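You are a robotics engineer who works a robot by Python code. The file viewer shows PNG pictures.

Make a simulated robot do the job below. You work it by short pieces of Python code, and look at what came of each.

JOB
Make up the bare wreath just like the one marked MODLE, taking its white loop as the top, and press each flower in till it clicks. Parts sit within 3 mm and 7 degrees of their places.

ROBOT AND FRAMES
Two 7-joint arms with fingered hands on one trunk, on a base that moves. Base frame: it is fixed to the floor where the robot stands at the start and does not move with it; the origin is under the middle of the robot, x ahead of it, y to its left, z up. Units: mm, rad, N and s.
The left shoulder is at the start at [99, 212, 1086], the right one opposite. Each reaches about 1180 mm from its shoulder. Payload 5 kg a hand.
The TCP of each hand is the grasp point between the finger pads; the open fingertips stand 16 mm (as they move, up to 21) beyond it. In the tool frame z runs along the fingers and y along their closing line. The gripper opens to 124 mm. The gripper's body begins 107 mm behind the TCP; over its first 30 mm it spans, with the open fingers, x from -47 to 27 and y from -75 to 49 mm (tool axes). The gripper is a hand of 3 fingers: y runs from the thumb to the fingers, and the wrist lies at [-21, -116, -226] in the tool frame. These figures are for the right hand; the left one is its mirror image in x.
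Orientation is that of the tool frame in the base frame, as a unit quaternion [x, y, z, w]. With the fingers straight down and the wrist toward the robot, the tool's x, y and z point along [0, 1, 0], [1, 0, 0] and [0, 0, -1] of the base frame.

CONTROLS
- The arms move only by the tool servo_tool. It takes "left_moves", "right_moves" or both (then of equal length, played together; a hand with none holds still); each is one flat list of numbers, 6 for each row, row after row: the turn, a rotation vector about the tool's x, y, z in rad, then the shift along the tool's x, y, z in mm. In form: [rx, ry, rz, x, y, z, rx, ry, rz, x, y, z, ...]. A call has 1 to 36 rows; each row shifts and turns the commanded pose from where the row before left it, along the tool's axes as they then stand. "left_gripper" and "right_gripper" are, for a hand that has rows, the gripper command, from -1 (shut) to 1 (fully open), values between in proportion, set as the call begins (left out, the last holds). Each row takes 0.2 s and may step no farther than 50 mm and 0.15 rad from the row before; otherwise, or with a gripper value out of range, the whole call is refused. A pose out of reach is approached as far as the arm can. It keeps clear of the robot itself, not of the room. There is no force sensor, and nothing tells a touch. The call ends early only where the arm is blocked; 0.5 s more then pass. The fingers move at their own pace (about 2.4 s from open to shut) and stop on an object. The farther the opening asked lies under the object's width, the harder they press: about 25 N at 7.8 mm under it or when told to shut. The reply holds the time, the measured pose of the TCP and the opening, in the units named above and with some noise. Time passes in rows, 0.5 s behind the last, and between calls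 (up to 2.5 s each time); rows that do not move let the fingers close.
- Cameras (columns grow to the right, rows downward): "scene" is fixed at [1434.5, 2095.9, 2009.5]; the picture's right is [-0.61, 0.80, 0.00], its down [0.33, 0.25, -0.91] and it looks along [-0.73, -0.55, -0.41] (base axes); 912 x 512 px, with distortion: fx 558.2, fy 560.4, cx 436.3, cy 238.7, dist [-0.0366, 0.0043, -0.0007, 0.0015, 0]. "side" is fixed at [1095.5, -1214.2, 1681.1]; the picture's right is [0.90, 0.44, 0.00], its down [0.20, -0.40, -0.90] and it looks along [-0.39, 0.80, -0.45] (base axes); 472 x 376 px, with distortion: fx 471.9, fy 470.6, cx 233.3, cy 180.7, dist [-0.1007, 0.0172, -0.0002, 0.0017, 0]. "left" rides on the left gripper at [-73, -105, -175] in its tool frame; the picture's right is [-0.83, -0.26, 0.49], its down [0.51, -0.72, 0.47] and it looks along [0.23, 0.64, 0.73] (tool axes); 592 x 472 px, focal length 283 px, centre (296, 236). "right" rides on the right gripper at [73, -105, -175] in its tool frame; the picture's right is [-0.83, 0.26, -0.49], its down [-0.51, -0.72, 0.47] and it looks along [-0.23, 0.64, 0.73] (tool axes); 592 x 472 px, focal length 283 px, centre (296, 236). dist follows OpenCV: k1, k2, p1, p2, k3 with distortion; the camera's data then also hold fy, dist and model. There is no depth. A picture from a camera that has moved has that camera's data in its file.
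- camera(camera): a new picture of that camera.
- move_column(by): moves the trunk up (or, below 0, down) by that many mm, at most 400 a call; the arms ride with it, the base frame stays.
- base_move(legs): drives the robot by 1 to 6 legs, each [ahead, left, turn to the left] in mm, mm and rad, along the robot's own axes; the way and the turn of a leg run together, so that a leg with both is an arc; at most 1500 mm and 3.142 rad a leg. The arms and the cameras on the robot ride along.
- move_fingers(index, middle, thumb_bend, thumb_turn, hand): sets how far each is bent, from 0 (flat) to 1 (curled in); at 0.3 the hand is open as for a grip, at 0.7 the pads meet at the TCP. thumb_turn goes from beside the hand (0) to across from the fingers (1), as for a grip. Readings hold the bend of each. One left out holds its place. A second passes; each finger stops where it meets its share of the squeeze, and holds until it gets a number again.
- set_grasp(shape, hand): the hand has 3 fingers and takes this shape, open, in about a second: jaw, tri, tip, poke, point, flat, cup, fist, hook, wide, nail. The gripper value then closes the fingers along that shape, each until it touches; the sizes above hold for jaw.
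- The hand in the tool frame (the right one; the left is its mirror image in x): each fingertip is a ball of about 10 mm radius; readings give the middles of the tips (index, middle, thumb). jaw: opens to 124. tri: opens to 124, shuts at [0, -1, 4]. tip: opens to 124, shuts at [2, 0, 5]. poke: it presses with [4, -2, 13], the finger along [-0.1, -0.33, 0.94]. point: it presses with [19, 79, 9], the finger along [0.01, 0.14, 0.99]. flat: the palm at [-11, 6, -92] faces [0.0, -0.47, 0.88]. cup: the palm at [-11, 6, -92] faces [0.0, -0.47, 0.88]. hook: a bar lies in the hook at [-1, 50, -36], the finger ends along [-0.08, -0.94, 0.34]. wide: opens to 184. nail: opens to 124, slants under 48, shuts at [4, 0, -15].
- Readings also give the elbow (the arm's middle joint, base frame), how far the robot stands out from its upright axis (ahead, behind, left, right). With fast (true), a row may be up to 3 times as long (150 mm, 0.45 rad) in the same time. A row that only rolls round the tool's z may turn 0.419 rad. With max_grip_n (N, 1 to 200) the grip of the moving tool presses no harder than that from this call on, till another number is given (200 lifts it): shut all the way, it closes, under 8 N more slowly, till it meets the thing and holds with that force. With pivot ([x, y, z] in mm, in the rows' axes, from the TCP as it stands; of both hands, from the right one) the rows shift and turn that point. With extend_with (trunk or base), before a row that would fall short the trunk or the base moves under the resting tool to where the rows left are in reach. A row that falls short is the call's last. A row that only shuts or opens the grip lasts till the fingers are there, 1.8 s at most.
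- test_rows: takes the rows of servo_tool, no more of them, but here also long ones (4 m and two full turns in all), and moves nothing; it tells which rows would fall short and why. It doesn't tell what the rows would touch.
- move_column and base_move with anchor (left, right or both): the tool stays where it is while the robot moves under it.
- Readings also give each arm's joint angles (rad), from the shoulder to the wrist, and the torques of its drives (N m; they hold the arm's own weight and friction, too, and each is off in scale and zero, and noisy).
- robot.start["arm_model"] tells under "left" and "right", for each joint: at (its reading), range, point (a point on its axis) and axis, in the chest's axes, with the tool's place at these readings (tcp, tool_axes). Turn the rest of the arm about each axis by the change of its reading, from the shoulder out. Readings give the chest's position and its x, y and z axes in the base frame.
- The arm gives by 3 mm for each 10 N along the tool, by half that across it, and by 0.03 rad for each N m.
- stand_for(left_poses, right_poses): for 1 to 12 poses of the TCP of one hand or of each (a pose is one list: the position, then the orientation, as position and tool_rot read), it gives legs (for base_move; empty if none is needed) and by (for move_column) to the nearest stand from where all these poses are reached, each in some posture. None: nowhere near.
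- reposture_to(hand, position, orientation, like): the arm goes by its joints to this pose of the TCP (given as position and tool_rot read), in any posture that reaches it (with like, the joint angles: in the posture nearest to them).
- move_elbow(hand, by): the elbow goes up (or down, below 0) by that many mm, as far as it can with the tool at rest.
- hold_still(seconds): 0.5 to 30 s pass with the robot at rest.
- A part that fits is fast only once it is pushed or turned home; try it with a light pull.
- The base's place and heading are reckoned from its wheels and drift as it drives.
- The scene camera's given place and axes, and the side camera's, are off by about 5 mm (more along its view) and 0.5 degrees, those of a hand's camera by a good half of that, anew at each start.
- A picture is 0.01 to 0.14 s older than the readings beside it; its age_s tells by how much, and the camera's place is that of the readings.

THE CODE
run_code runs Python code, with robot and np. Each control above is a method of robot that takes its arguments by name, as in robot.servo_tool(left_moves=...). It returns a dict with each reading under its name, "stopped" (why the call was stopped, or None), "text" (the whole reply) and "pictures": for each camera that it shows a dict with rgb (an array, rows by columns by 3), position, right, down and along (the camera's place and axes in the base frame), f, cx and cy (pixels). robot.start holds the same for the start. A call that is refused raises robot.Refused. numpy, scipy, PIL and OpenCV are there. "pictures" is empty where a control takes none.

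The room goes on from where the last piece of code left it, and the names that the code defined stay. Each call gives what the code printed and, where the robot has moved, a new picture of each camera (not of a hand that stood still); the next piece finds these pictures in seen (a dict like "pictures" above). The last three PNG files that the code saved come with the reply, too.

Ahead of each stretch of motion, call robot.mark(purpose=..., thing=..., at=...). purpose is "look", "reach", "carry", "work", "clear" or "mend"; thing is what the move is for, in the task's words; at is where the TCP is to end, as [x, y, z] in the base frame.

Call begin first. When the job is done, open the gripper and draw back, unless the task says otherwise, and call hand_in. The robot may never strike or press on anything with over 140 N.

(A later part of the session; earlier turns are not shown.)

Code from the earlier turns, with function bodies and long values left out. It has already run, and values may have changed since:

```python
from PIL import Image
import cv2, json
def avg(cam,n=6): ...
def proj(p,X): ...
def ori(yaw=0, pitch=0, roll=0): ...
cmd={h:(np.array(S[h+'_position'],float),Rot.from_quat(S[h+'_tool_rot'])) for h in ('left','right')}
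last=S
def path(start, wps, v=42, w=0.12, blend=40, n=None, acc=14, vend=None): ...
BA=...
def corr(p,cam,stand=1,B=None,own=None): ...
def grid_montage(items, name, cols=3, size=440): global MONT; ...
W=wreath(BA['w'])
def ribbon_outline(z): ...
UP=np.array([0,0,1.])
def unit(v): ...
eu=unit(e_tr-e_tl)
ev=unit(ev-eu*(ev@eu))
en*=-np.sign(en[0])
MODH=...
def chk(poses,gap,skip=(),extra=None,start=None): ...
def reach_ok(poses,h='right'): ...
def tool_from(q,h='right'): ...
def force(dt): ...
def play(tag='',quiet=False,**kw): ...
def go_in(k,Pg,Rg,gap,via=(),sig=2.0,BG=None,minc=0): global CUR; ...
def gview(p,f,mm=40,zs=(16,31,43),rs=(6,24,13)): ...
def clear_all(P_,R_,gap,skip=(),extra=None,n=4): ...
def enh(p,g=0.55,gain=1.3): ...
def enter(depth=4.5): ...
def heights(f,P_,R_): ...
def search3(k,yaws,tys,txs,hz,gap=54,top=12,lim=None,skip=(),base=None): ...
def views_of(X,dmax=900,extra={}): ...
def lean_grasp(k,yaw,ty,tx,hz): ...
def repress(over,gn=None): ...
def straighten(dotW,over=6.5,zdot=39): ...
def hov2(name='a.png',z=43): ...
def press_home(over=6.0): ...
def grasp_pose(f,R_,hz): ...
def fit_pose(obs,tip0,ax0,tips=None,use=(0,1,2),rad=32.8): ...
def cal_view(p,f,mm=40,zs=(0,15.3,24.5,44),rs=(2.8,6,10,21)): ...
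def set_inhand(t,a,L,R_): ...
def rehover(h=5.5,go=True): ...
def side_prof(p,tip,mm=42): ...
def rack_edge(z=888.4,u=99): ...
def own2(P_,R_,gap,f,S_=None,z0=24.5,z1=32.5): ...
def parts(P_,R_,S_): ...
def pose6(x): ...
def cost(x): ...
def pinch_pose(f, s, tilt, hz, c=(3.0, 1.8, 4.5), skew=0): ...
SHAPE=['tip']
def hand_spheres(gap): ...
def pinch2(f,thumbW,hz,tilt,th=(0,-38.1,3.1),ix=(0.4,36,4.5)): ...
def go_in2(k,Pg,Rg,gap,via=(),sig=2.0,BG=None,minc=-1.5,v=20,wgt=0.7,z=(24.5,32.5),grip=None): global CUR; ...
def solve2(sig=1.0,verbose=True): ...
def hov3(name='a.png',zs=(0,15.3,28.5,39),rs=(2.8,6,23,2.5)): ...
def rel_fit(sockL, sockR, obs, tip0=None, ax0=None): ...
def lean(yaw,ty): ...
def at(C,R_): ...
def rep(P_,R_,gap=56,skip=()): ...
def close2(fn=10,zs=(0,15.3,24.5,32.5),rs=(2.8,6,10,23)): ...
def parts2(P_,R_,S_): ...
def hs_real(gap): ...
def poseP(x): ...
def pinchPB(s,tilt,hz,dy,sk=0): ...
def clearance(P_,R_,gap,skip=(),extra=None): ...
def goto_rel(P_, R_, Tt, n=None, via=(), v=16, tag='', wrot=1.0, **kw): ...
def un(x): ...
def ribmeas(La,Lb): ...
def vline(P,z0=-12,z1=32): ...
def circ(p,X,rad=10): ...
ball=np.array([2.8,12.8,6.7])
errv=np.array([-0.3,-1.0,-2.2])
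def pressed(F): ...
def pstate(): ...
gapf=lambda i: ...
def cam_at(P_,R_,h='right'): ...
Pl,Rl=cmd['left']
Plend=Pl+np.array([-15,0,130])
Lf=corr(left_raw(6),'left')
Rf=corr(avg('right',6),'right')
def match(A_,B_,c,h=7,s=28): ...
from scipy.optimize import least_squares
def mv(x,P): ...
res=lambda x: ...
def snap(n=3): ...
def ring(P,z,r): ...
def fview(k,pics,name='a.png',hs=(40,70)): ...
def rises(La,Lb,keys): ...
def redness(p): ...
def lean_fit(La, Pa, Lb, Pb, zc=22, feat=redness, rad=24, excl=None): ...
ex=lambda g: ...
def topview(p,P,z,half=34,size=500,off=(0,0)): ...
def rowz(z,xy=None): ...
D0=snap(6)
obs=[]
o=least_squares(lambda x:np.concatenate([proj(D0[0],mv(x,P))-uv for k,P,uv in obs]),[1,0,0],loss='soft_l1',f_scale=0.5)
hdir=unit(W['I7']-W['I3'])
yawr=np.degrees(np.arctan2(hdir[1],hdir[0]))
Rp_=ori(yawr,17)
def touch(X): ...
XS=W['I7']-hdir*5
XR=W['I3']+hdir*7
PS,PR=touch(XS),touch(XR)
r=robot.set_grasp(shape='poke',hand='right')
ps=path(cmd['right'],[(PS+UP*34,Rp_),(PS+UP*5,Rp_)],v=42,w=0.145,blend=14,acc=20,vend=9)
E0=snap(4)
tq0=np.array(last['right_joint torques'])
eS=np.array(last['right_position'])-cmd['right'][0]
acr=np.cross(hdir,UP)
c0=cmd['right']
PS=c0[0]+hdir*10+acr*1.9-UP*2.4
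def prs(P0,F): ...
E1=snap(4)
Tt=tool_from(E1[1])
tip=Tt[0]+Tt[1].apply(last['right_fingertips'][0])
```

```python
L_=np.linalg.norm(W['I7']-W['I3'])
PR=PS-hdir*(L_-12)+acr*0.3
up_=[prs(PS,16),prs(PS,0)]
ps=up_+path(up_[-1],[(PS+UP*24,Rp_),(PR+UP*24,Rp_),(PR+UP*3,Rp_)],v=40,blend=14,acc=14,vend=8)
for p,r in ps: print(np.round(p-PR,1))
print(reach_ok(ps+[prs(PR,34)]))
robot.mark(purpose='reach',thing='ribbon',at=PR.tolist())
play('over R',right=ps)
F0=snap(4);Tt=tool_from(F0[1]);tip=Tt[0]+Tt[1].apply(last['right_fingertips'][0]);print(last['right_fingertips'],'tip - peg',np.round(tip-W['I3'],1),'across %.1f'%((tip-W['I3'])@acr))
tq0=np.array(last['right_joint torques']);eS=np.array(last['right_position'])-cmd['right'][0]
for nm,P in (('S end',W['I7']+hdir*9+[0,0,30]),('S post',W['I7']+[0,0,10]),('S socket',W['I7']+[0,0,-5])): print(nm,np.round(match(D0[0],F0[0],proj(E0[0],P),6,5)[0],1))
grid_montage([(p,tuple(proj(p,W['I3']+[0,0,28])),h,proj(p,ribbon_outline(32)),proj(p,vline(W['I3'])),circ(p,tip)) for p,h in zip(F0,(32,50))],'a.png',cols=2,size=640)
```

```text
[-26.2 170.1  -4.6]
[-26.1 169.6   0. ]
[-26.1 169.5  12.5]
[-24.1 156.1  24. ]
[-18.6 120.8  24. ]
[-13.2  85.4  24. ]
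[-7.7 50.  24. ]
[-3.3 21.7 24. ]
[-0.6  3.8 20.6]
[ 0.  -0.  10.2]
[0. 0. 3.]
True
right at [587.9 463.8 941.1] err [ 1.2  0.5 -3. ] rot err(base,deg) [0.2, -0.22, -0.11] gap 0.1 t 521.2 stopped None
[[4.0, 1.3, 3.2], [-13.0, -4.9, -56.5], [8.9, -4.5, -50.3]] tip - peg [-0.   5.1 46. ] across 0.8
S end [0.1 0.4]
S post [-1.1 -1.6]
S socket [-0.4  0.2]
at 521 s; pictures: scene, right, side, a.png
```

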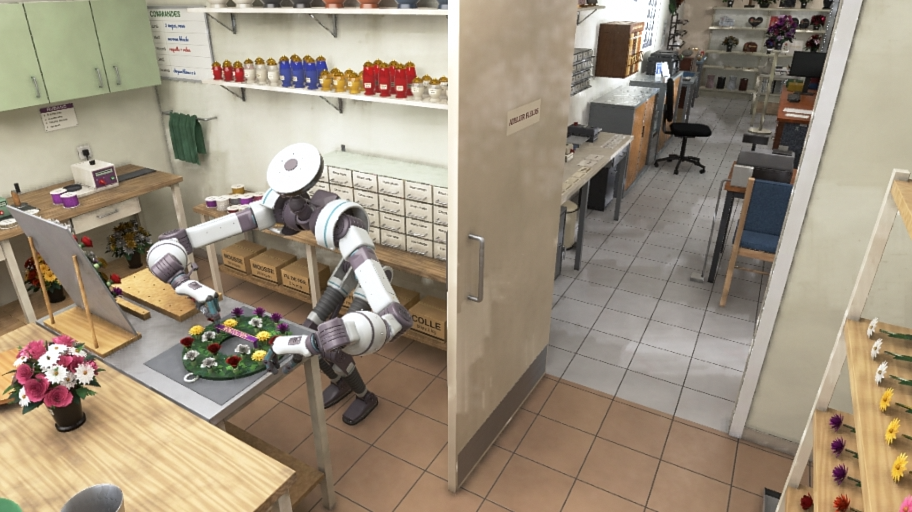

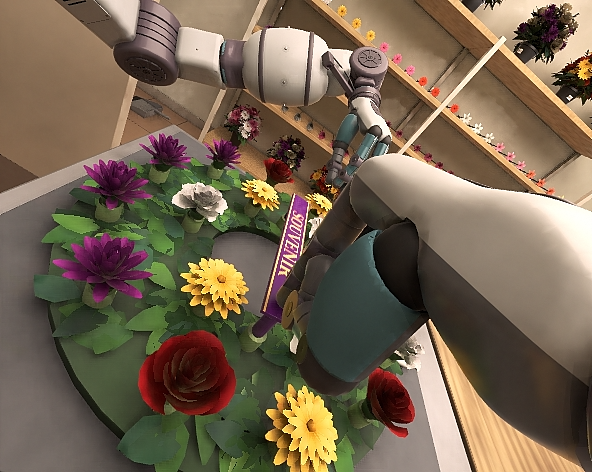

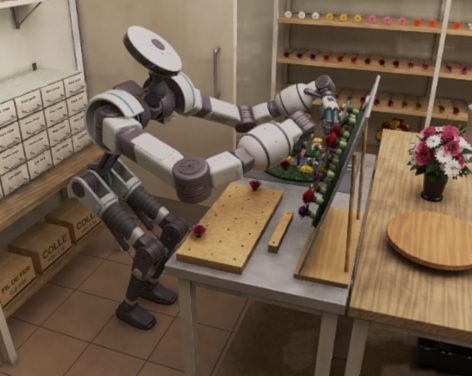

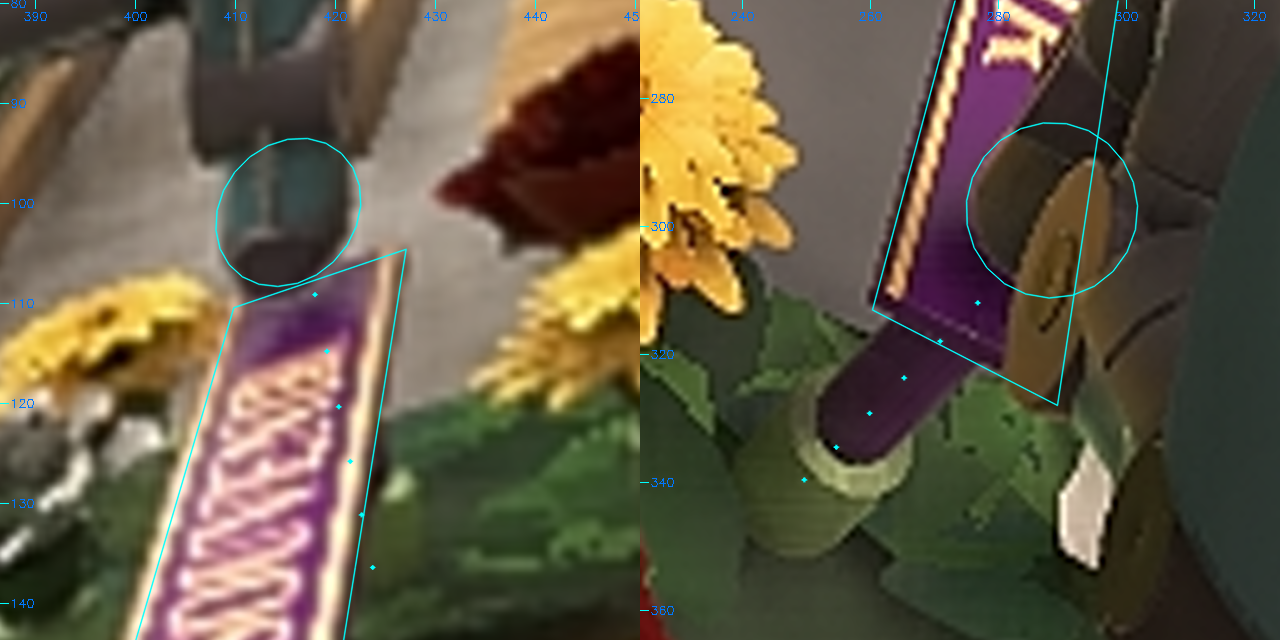

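```python
PR=PR-UP*0.8
robot.mark(purpose='work',thing='ribbon',at=PR.tolist())
play('press R',right=[prs(PR,F) for F in (0,12,24,34)])
F1=snap(4);Tt=tool_from(F1[1]);tip=Tt[0]+Tt[1].apply(last['right_fingertips'][0]);print(last['right_fingertips'],'tip - peg',np.round(tip-W['I3'],1),'across %.1f'%((tip-W['I3'])@acr),'give',np.round(np.array(last['right_position'])-cmd['right'][0]-eS,1),'F',np.round(force(np.array(last['right_joint torques'])-tq0),1))
for nm,P in (('S end',W['I7']+hdir*9+[0,0,30]),('S socket',W['I7']+[0,0,-5])): print(nm,np.round(match(F0[0],F1[0],proj(E0[0],P),6,5)[0],1))
for nm,uv in (('R corner',(264,311)),('R socket',(257,338))): print(nm,np.round(match(F0[1],F1[1],uv,6,8)[0],1))
grid_montage([(p,tuple(proj(p,W['I3']+[0,0,18])),36,proj(p,ribbon_outline(32)),proj(p,vline(W['I3']))) for p in (F0[1],F1[1])],'a.png',cols=2,size=640)
# the way out
Pend=np.array([500,400,1100.]);Rend=ori(60,8)
out=[prs(PR,16),prs(PR,0)];out=out+path(out[-1],[(PR+UP*60,Rp_),(Pend,Rend)],v=42,blend=25,acc=16,vend=12)
pl=path(cmd['left'],[(Plend,Rl)],v=20,acc=8,n=len(out));print(len(out),len(pl),reach_ok(out),reach_ok(pl,'left'))
for R_ in (Rend,ori(45,8),ori(75,10),Rp_):
    c=cam_at(Pend,R_);print({k:np.round(proj(c,W[k]+[0,0,30])).astype(int).tolist() for k in('O1','O2','O3','O4','O5','O7','O10','O12')})
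```

```text
right at [587.9 461.8 938.7] err [ 1.4 -2.5  8.1] rot err(base,deg) [0.66, -0.28, -0.25] gap 0.1 t 522.4 stopped None
[[4.9, 1.7, 3.8], [-13.0, -4.9, -56.5], [9.2, -5.4, -49.7]] tip - peg [-1.2  6.6 41.8] across -0.2 give [ 0.2 -3.  11.2] F [ 1.7 -2.8 17.4]
S end [-0.4  0.9]
S socket [-0.6  1. ]
R corner [ 1.2 -1.9]
R socket [ 2.1 -1.4]
12 12 True True
{'O1': [329, 270], 'O2': [330, 310], 'O3': [308, 346], 'O4': [258, 364], 'O5': [193, 346], 'O7': [135, 234], 'O10': [245, 185], 'O12': [312, 234]}
{'O1': [303, 244], 'O2': [312, 283], 'O3': [298, 323], 'O4': [256, 352], 'O5': [189, 353], 'O7': [94, 251], 'O10': [200, 170], 'O12': [279, 209]}
{'O1': [349, 306], 'O2': [342, 347], 'O3': [311, 378], 'O4': [255, 381], 'O5': [196, 345], 'O7': [170, 233], 'O10': [279, 211], 'O12': [337, 267]}
{'O1': [372, 386], 'O2': [354, 427], 'O3': [307, 446], 'O4': [243, 420], 'O5': [197, 357], 'O7': [213, 256], 'O10': [318, 269], 'O12': [367, 340]}
at 522 s; pictures: scene, side, a.png
```

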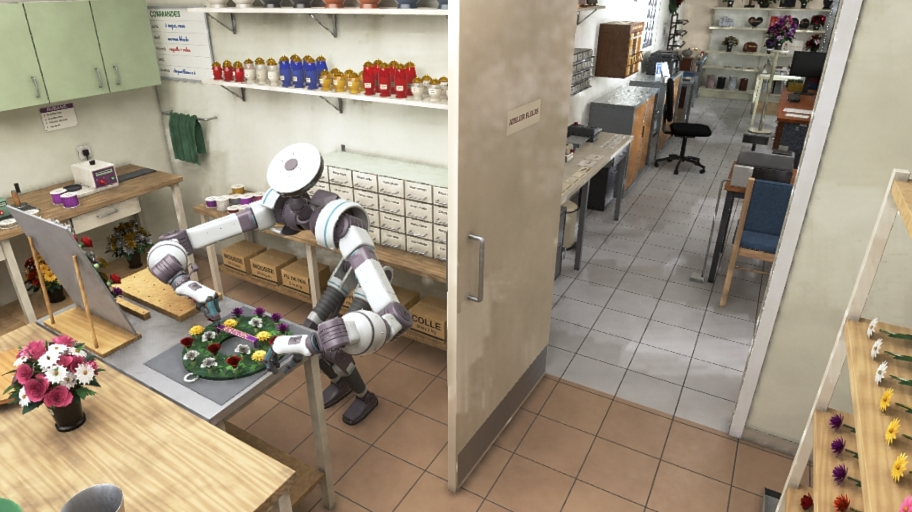

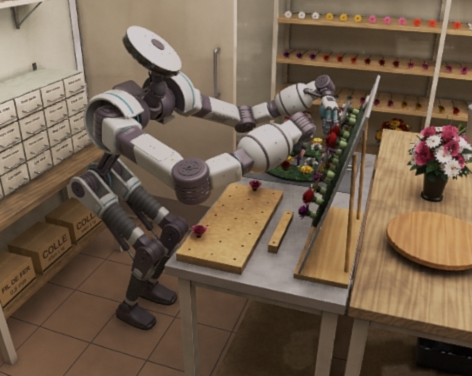

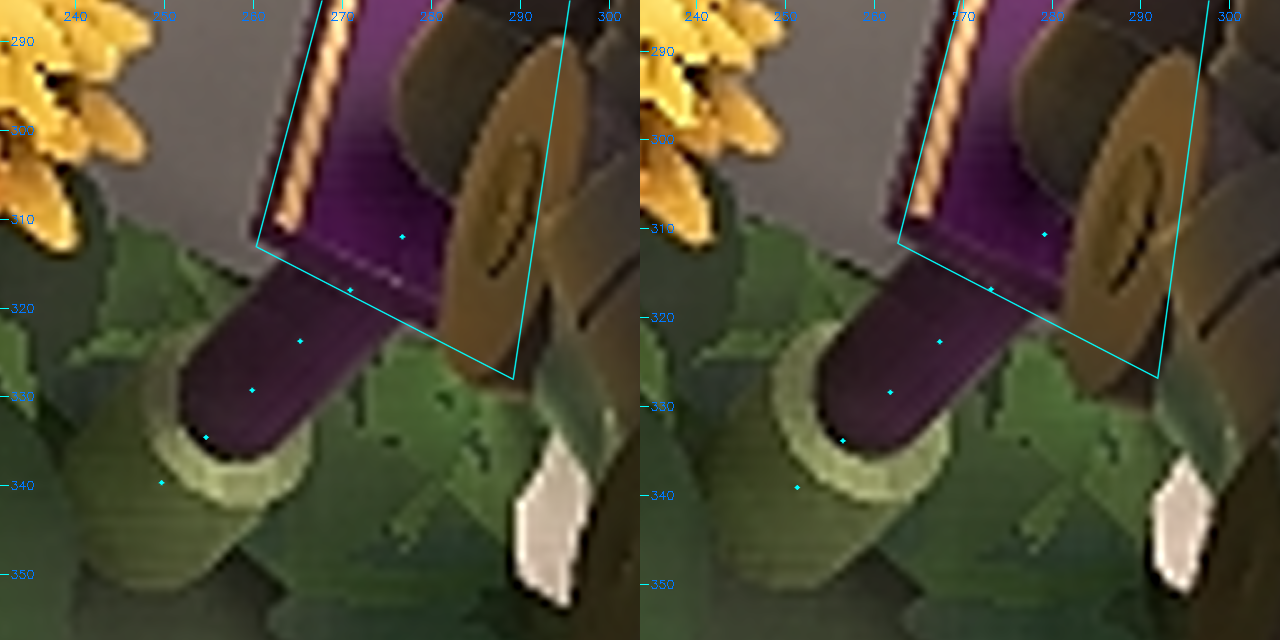

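```python
Pend=np.array([530,385,1090.])
out=[prs(PR,16),prs(PR,0)];out=out+path(out[-1],[(PR+UP*60,Rp_),(Pend,Rp_)],v=42,blend=25,acc=16,vend=12)
pl=path(cmd['left'],[(Plend,Rl)],v=20,acc=8,n=len(out));print(len(out),len(pl))
assert len(out)==len(pl) and reach_ok(out) and reach_ok(pl,'left')
robot.mark(purpose='clear',thing='wreath',at=Pend.tolist())
play('draw back',right=out,left=pl,left_gripper=1)
r=robot.set_grasp(shape='jaw',hand='right');SHAPE[0]='jaw'
print(r['right_finger_gap'],r['left_finger_gap'],r['right_position'],r['left_position'],r['time_s'])
G0=(corr(avg('left',6),'left'),corr(avg('right',6),'right'))
cW=(W['I3']+W['I7'])/2
grid_montage([(G0[0],tuple(proj(G0[0],cW+[0,0,20])),140)],'a.png',cols=1,size=1200)
grid_montage([(G0[1],tuple(proj(G0[1],cW+[0,0,20])),140)],'b.png',cols=1,size=1000)
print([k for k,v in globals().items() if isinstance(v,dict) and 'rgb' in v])
```

```text
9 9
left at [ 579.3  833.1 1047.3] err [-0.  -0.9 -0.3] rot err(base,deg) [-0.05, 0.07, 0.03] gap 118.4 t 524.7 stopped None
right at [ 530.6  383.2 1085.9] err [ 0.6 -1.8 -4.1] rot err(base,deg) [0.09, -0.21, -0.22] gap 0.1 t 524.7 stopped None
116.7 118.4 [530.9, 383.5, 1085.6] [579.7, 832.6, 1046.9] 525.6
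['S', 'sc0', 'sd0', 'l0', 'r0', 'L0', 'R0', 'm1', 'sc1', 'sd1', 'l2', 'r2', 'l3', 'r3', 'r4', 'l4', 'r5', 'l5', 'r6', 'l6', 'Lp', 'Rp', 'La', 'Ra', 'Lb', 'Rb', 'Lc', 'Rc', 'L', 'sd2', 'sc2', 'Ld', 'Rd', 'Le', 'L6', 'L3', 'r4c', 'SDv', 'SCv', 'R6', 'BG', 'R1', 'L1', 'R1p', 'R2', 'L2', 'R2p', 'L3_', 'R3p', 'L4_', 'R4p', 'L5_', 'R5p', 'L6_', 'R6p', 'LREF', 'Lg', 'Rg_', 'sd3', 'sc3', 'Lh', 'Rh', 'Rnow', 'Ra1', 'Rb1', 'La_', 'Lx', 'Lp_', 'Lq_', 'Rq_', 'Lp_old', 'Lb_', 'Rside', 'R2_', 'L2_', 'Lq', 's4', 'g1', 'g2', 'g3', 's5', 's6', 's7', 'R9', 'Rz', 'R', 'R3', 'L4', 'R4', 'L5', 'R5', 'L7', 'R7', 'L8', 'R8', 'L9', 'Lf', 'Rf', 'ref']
at 526 s; pictures: scene, right, left, side, a.png, b.png
```

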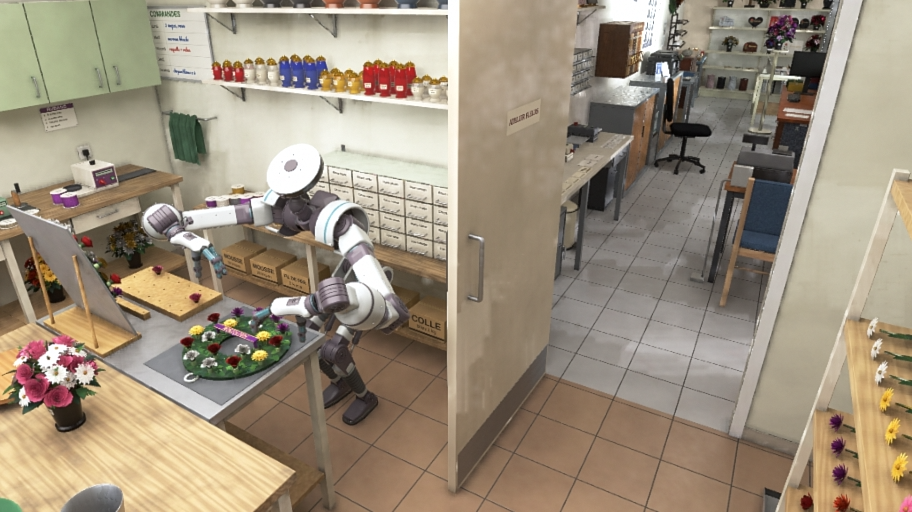

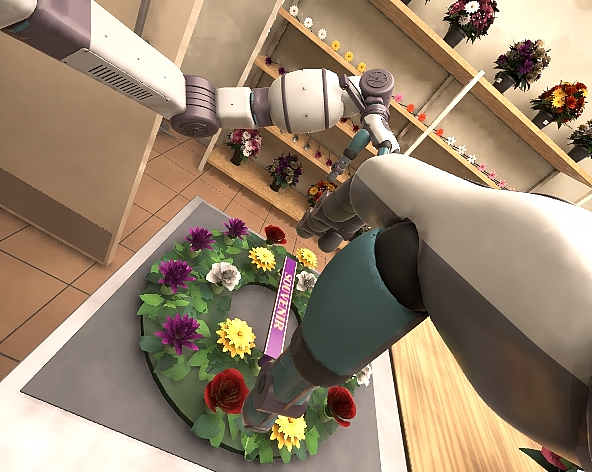

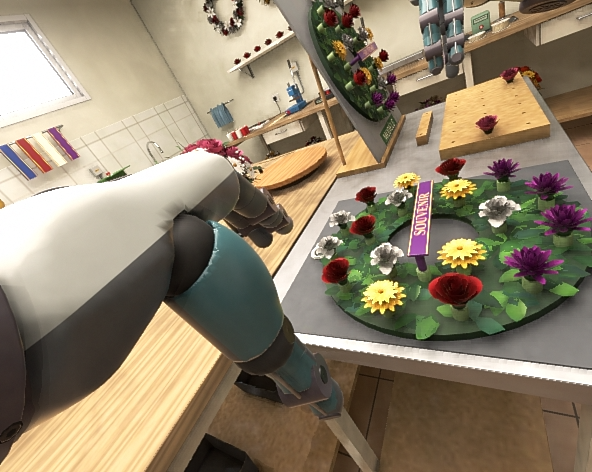

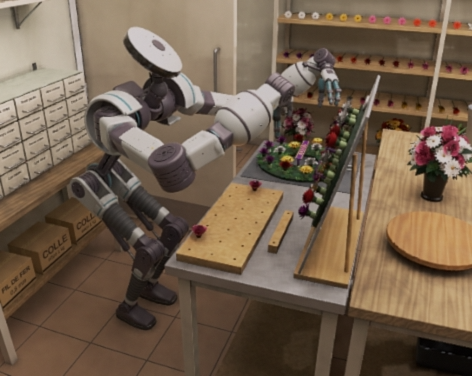

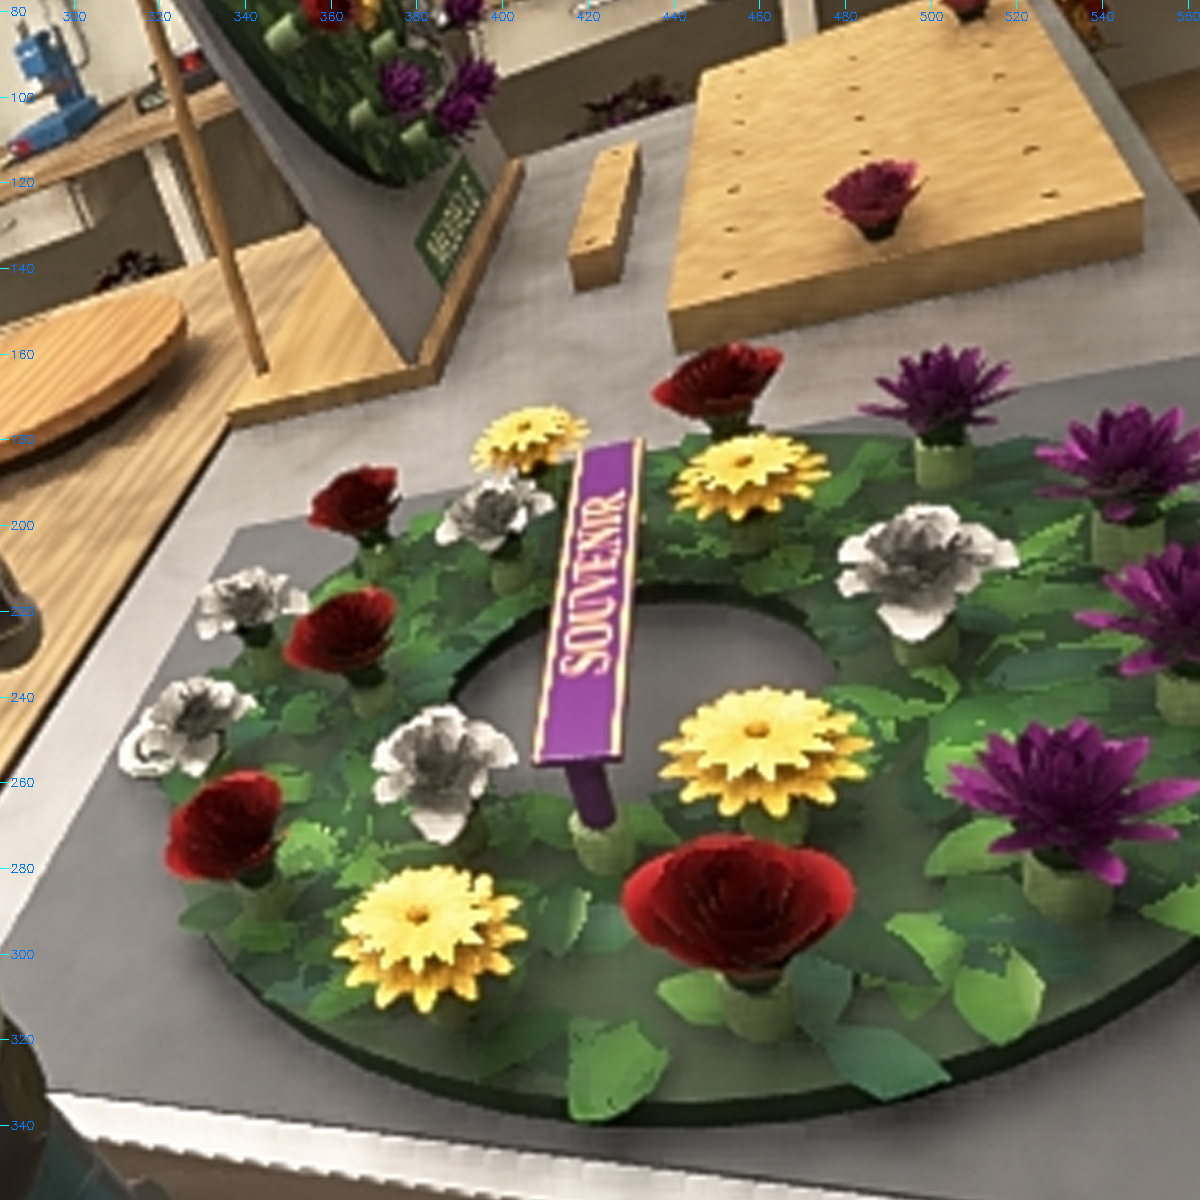

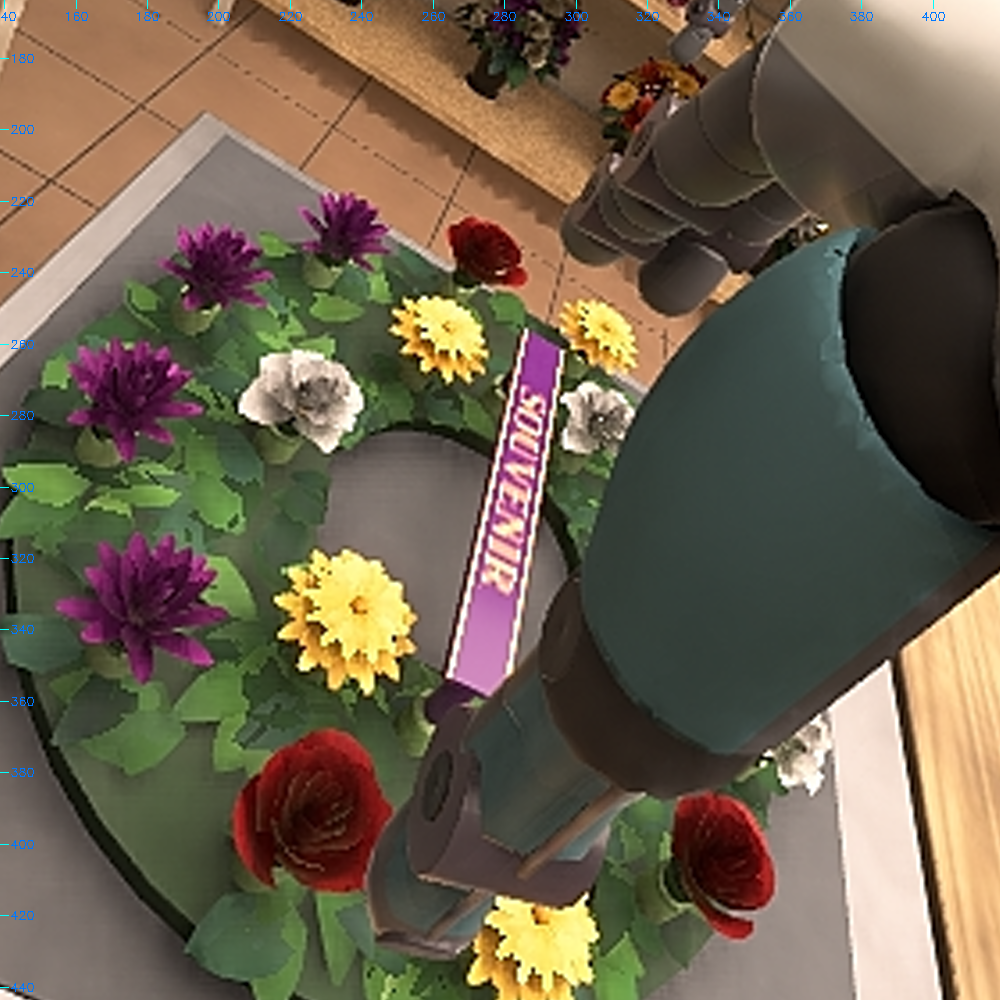

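```python
MH=np.array(list(MODH.values())) if isinstance(MODH,dict) else np.array(MODH)
cm=MH.mean(0);cands=[]
for k,v in list(globals().items()):
    if isinstance(v,dict) and 'rgb' in v and 'position' in v and v['rgb'].shape[:2]==(472,592):
        d=cm-v['position']
        if d@v['along']<=0: continue
        uv=proj(v,MH);ins=((uv[:,0]>0)&(uv[:,0]<592)&(uv[:,1]>0)&(uv[:,1]<472)).mean()
        cands.append((round(ins,2),round(float(abs(unit(d)@en)),2),round(float(np.linalg.norm(d))),k))
cands.sort(key=lambda c:-(c[0]*c[1]));print(cands[:8],eu,ev,en)
def flat(p,c,ex,ey,half=225,size=700):
    t=np.linspace(-half,half,size);U,V=np.meshgrid(t,-t);uv=proj(p,c+np.outer(U.ravel(),ex)+np.outer(V.ravel(),ey))
    return cv2.remap(p['rgb'],uv[:,0].reshape(size,size).astype(np.float32),uv[:,1].reshape(size,size).astype(np.float32),cv2.INTER_CUBIC)
exm=eu if eu[1]<0 else -eu
ims=[flat(globals()[c[3]],cm,exm,ev) for c in cands[:2]]
top_=np.cross(hdir,UP)
ims2=[flat(G0[0],cW+UP*24,-hdir,top_),flat(Rf,cW+UP*24,-hdir,top_)]
Image.fromarray(np.vstack([np.hstack(ims),np.hstack(ims2)])).save('a.png')
```

```text
[(np.float64(1.0), 0.97, 425, 'm1'), (np.float64(1.0), 0.78, 653, 'r2'), (np.float64(0.8), 0.92, 281, 'r0'), (np.float64(0.55), 0.63, 647, 'Rf'), (np.float64(0.55), 0.63, 647, 'ref'), (np.float64(0.65), 0.52, 439, 'Rz'), (np.float64(0.3), 0.89, 353, 'g3'), (np.float64(0.2), 0.74, 519, 'Rg_')] [ 0.1 -1.   0. ] [0.3 0.  1. ] [-1.  -0.1  0.3]
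at 526 s; pictures: a.png
```

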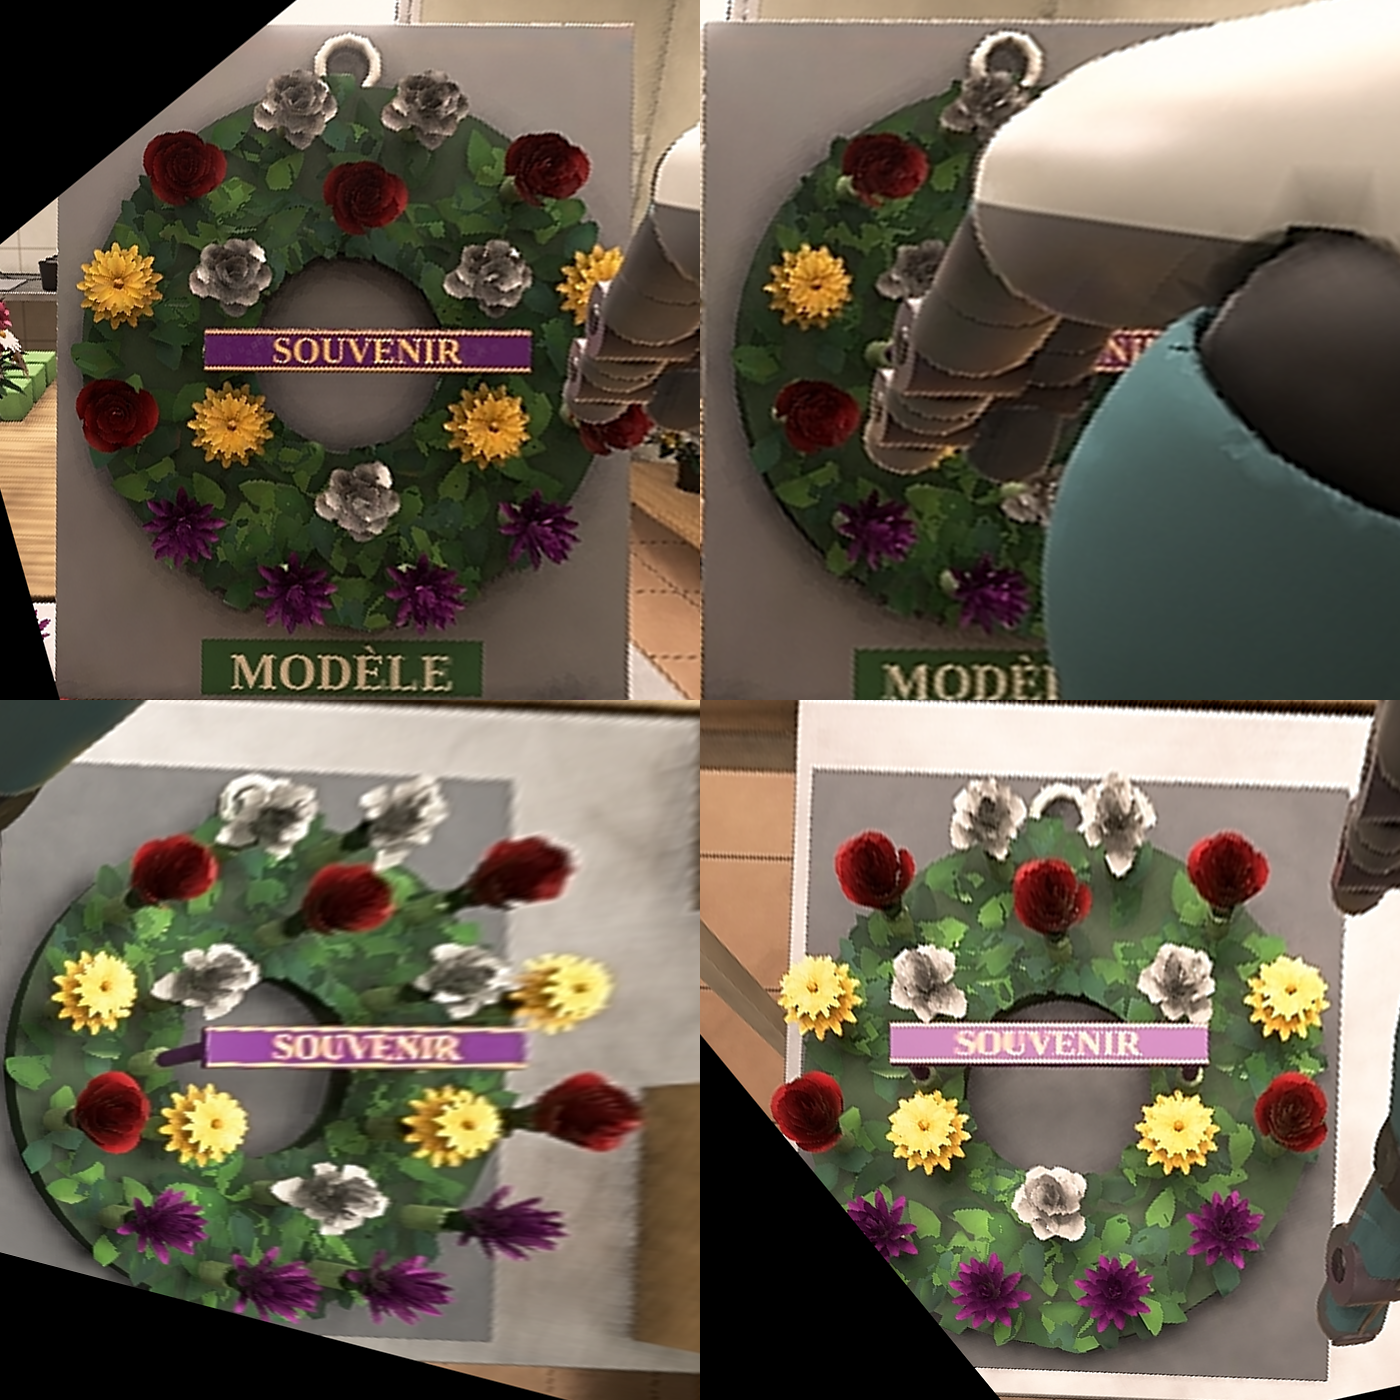

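Request:
hand_in()

```text
Handed in.
```

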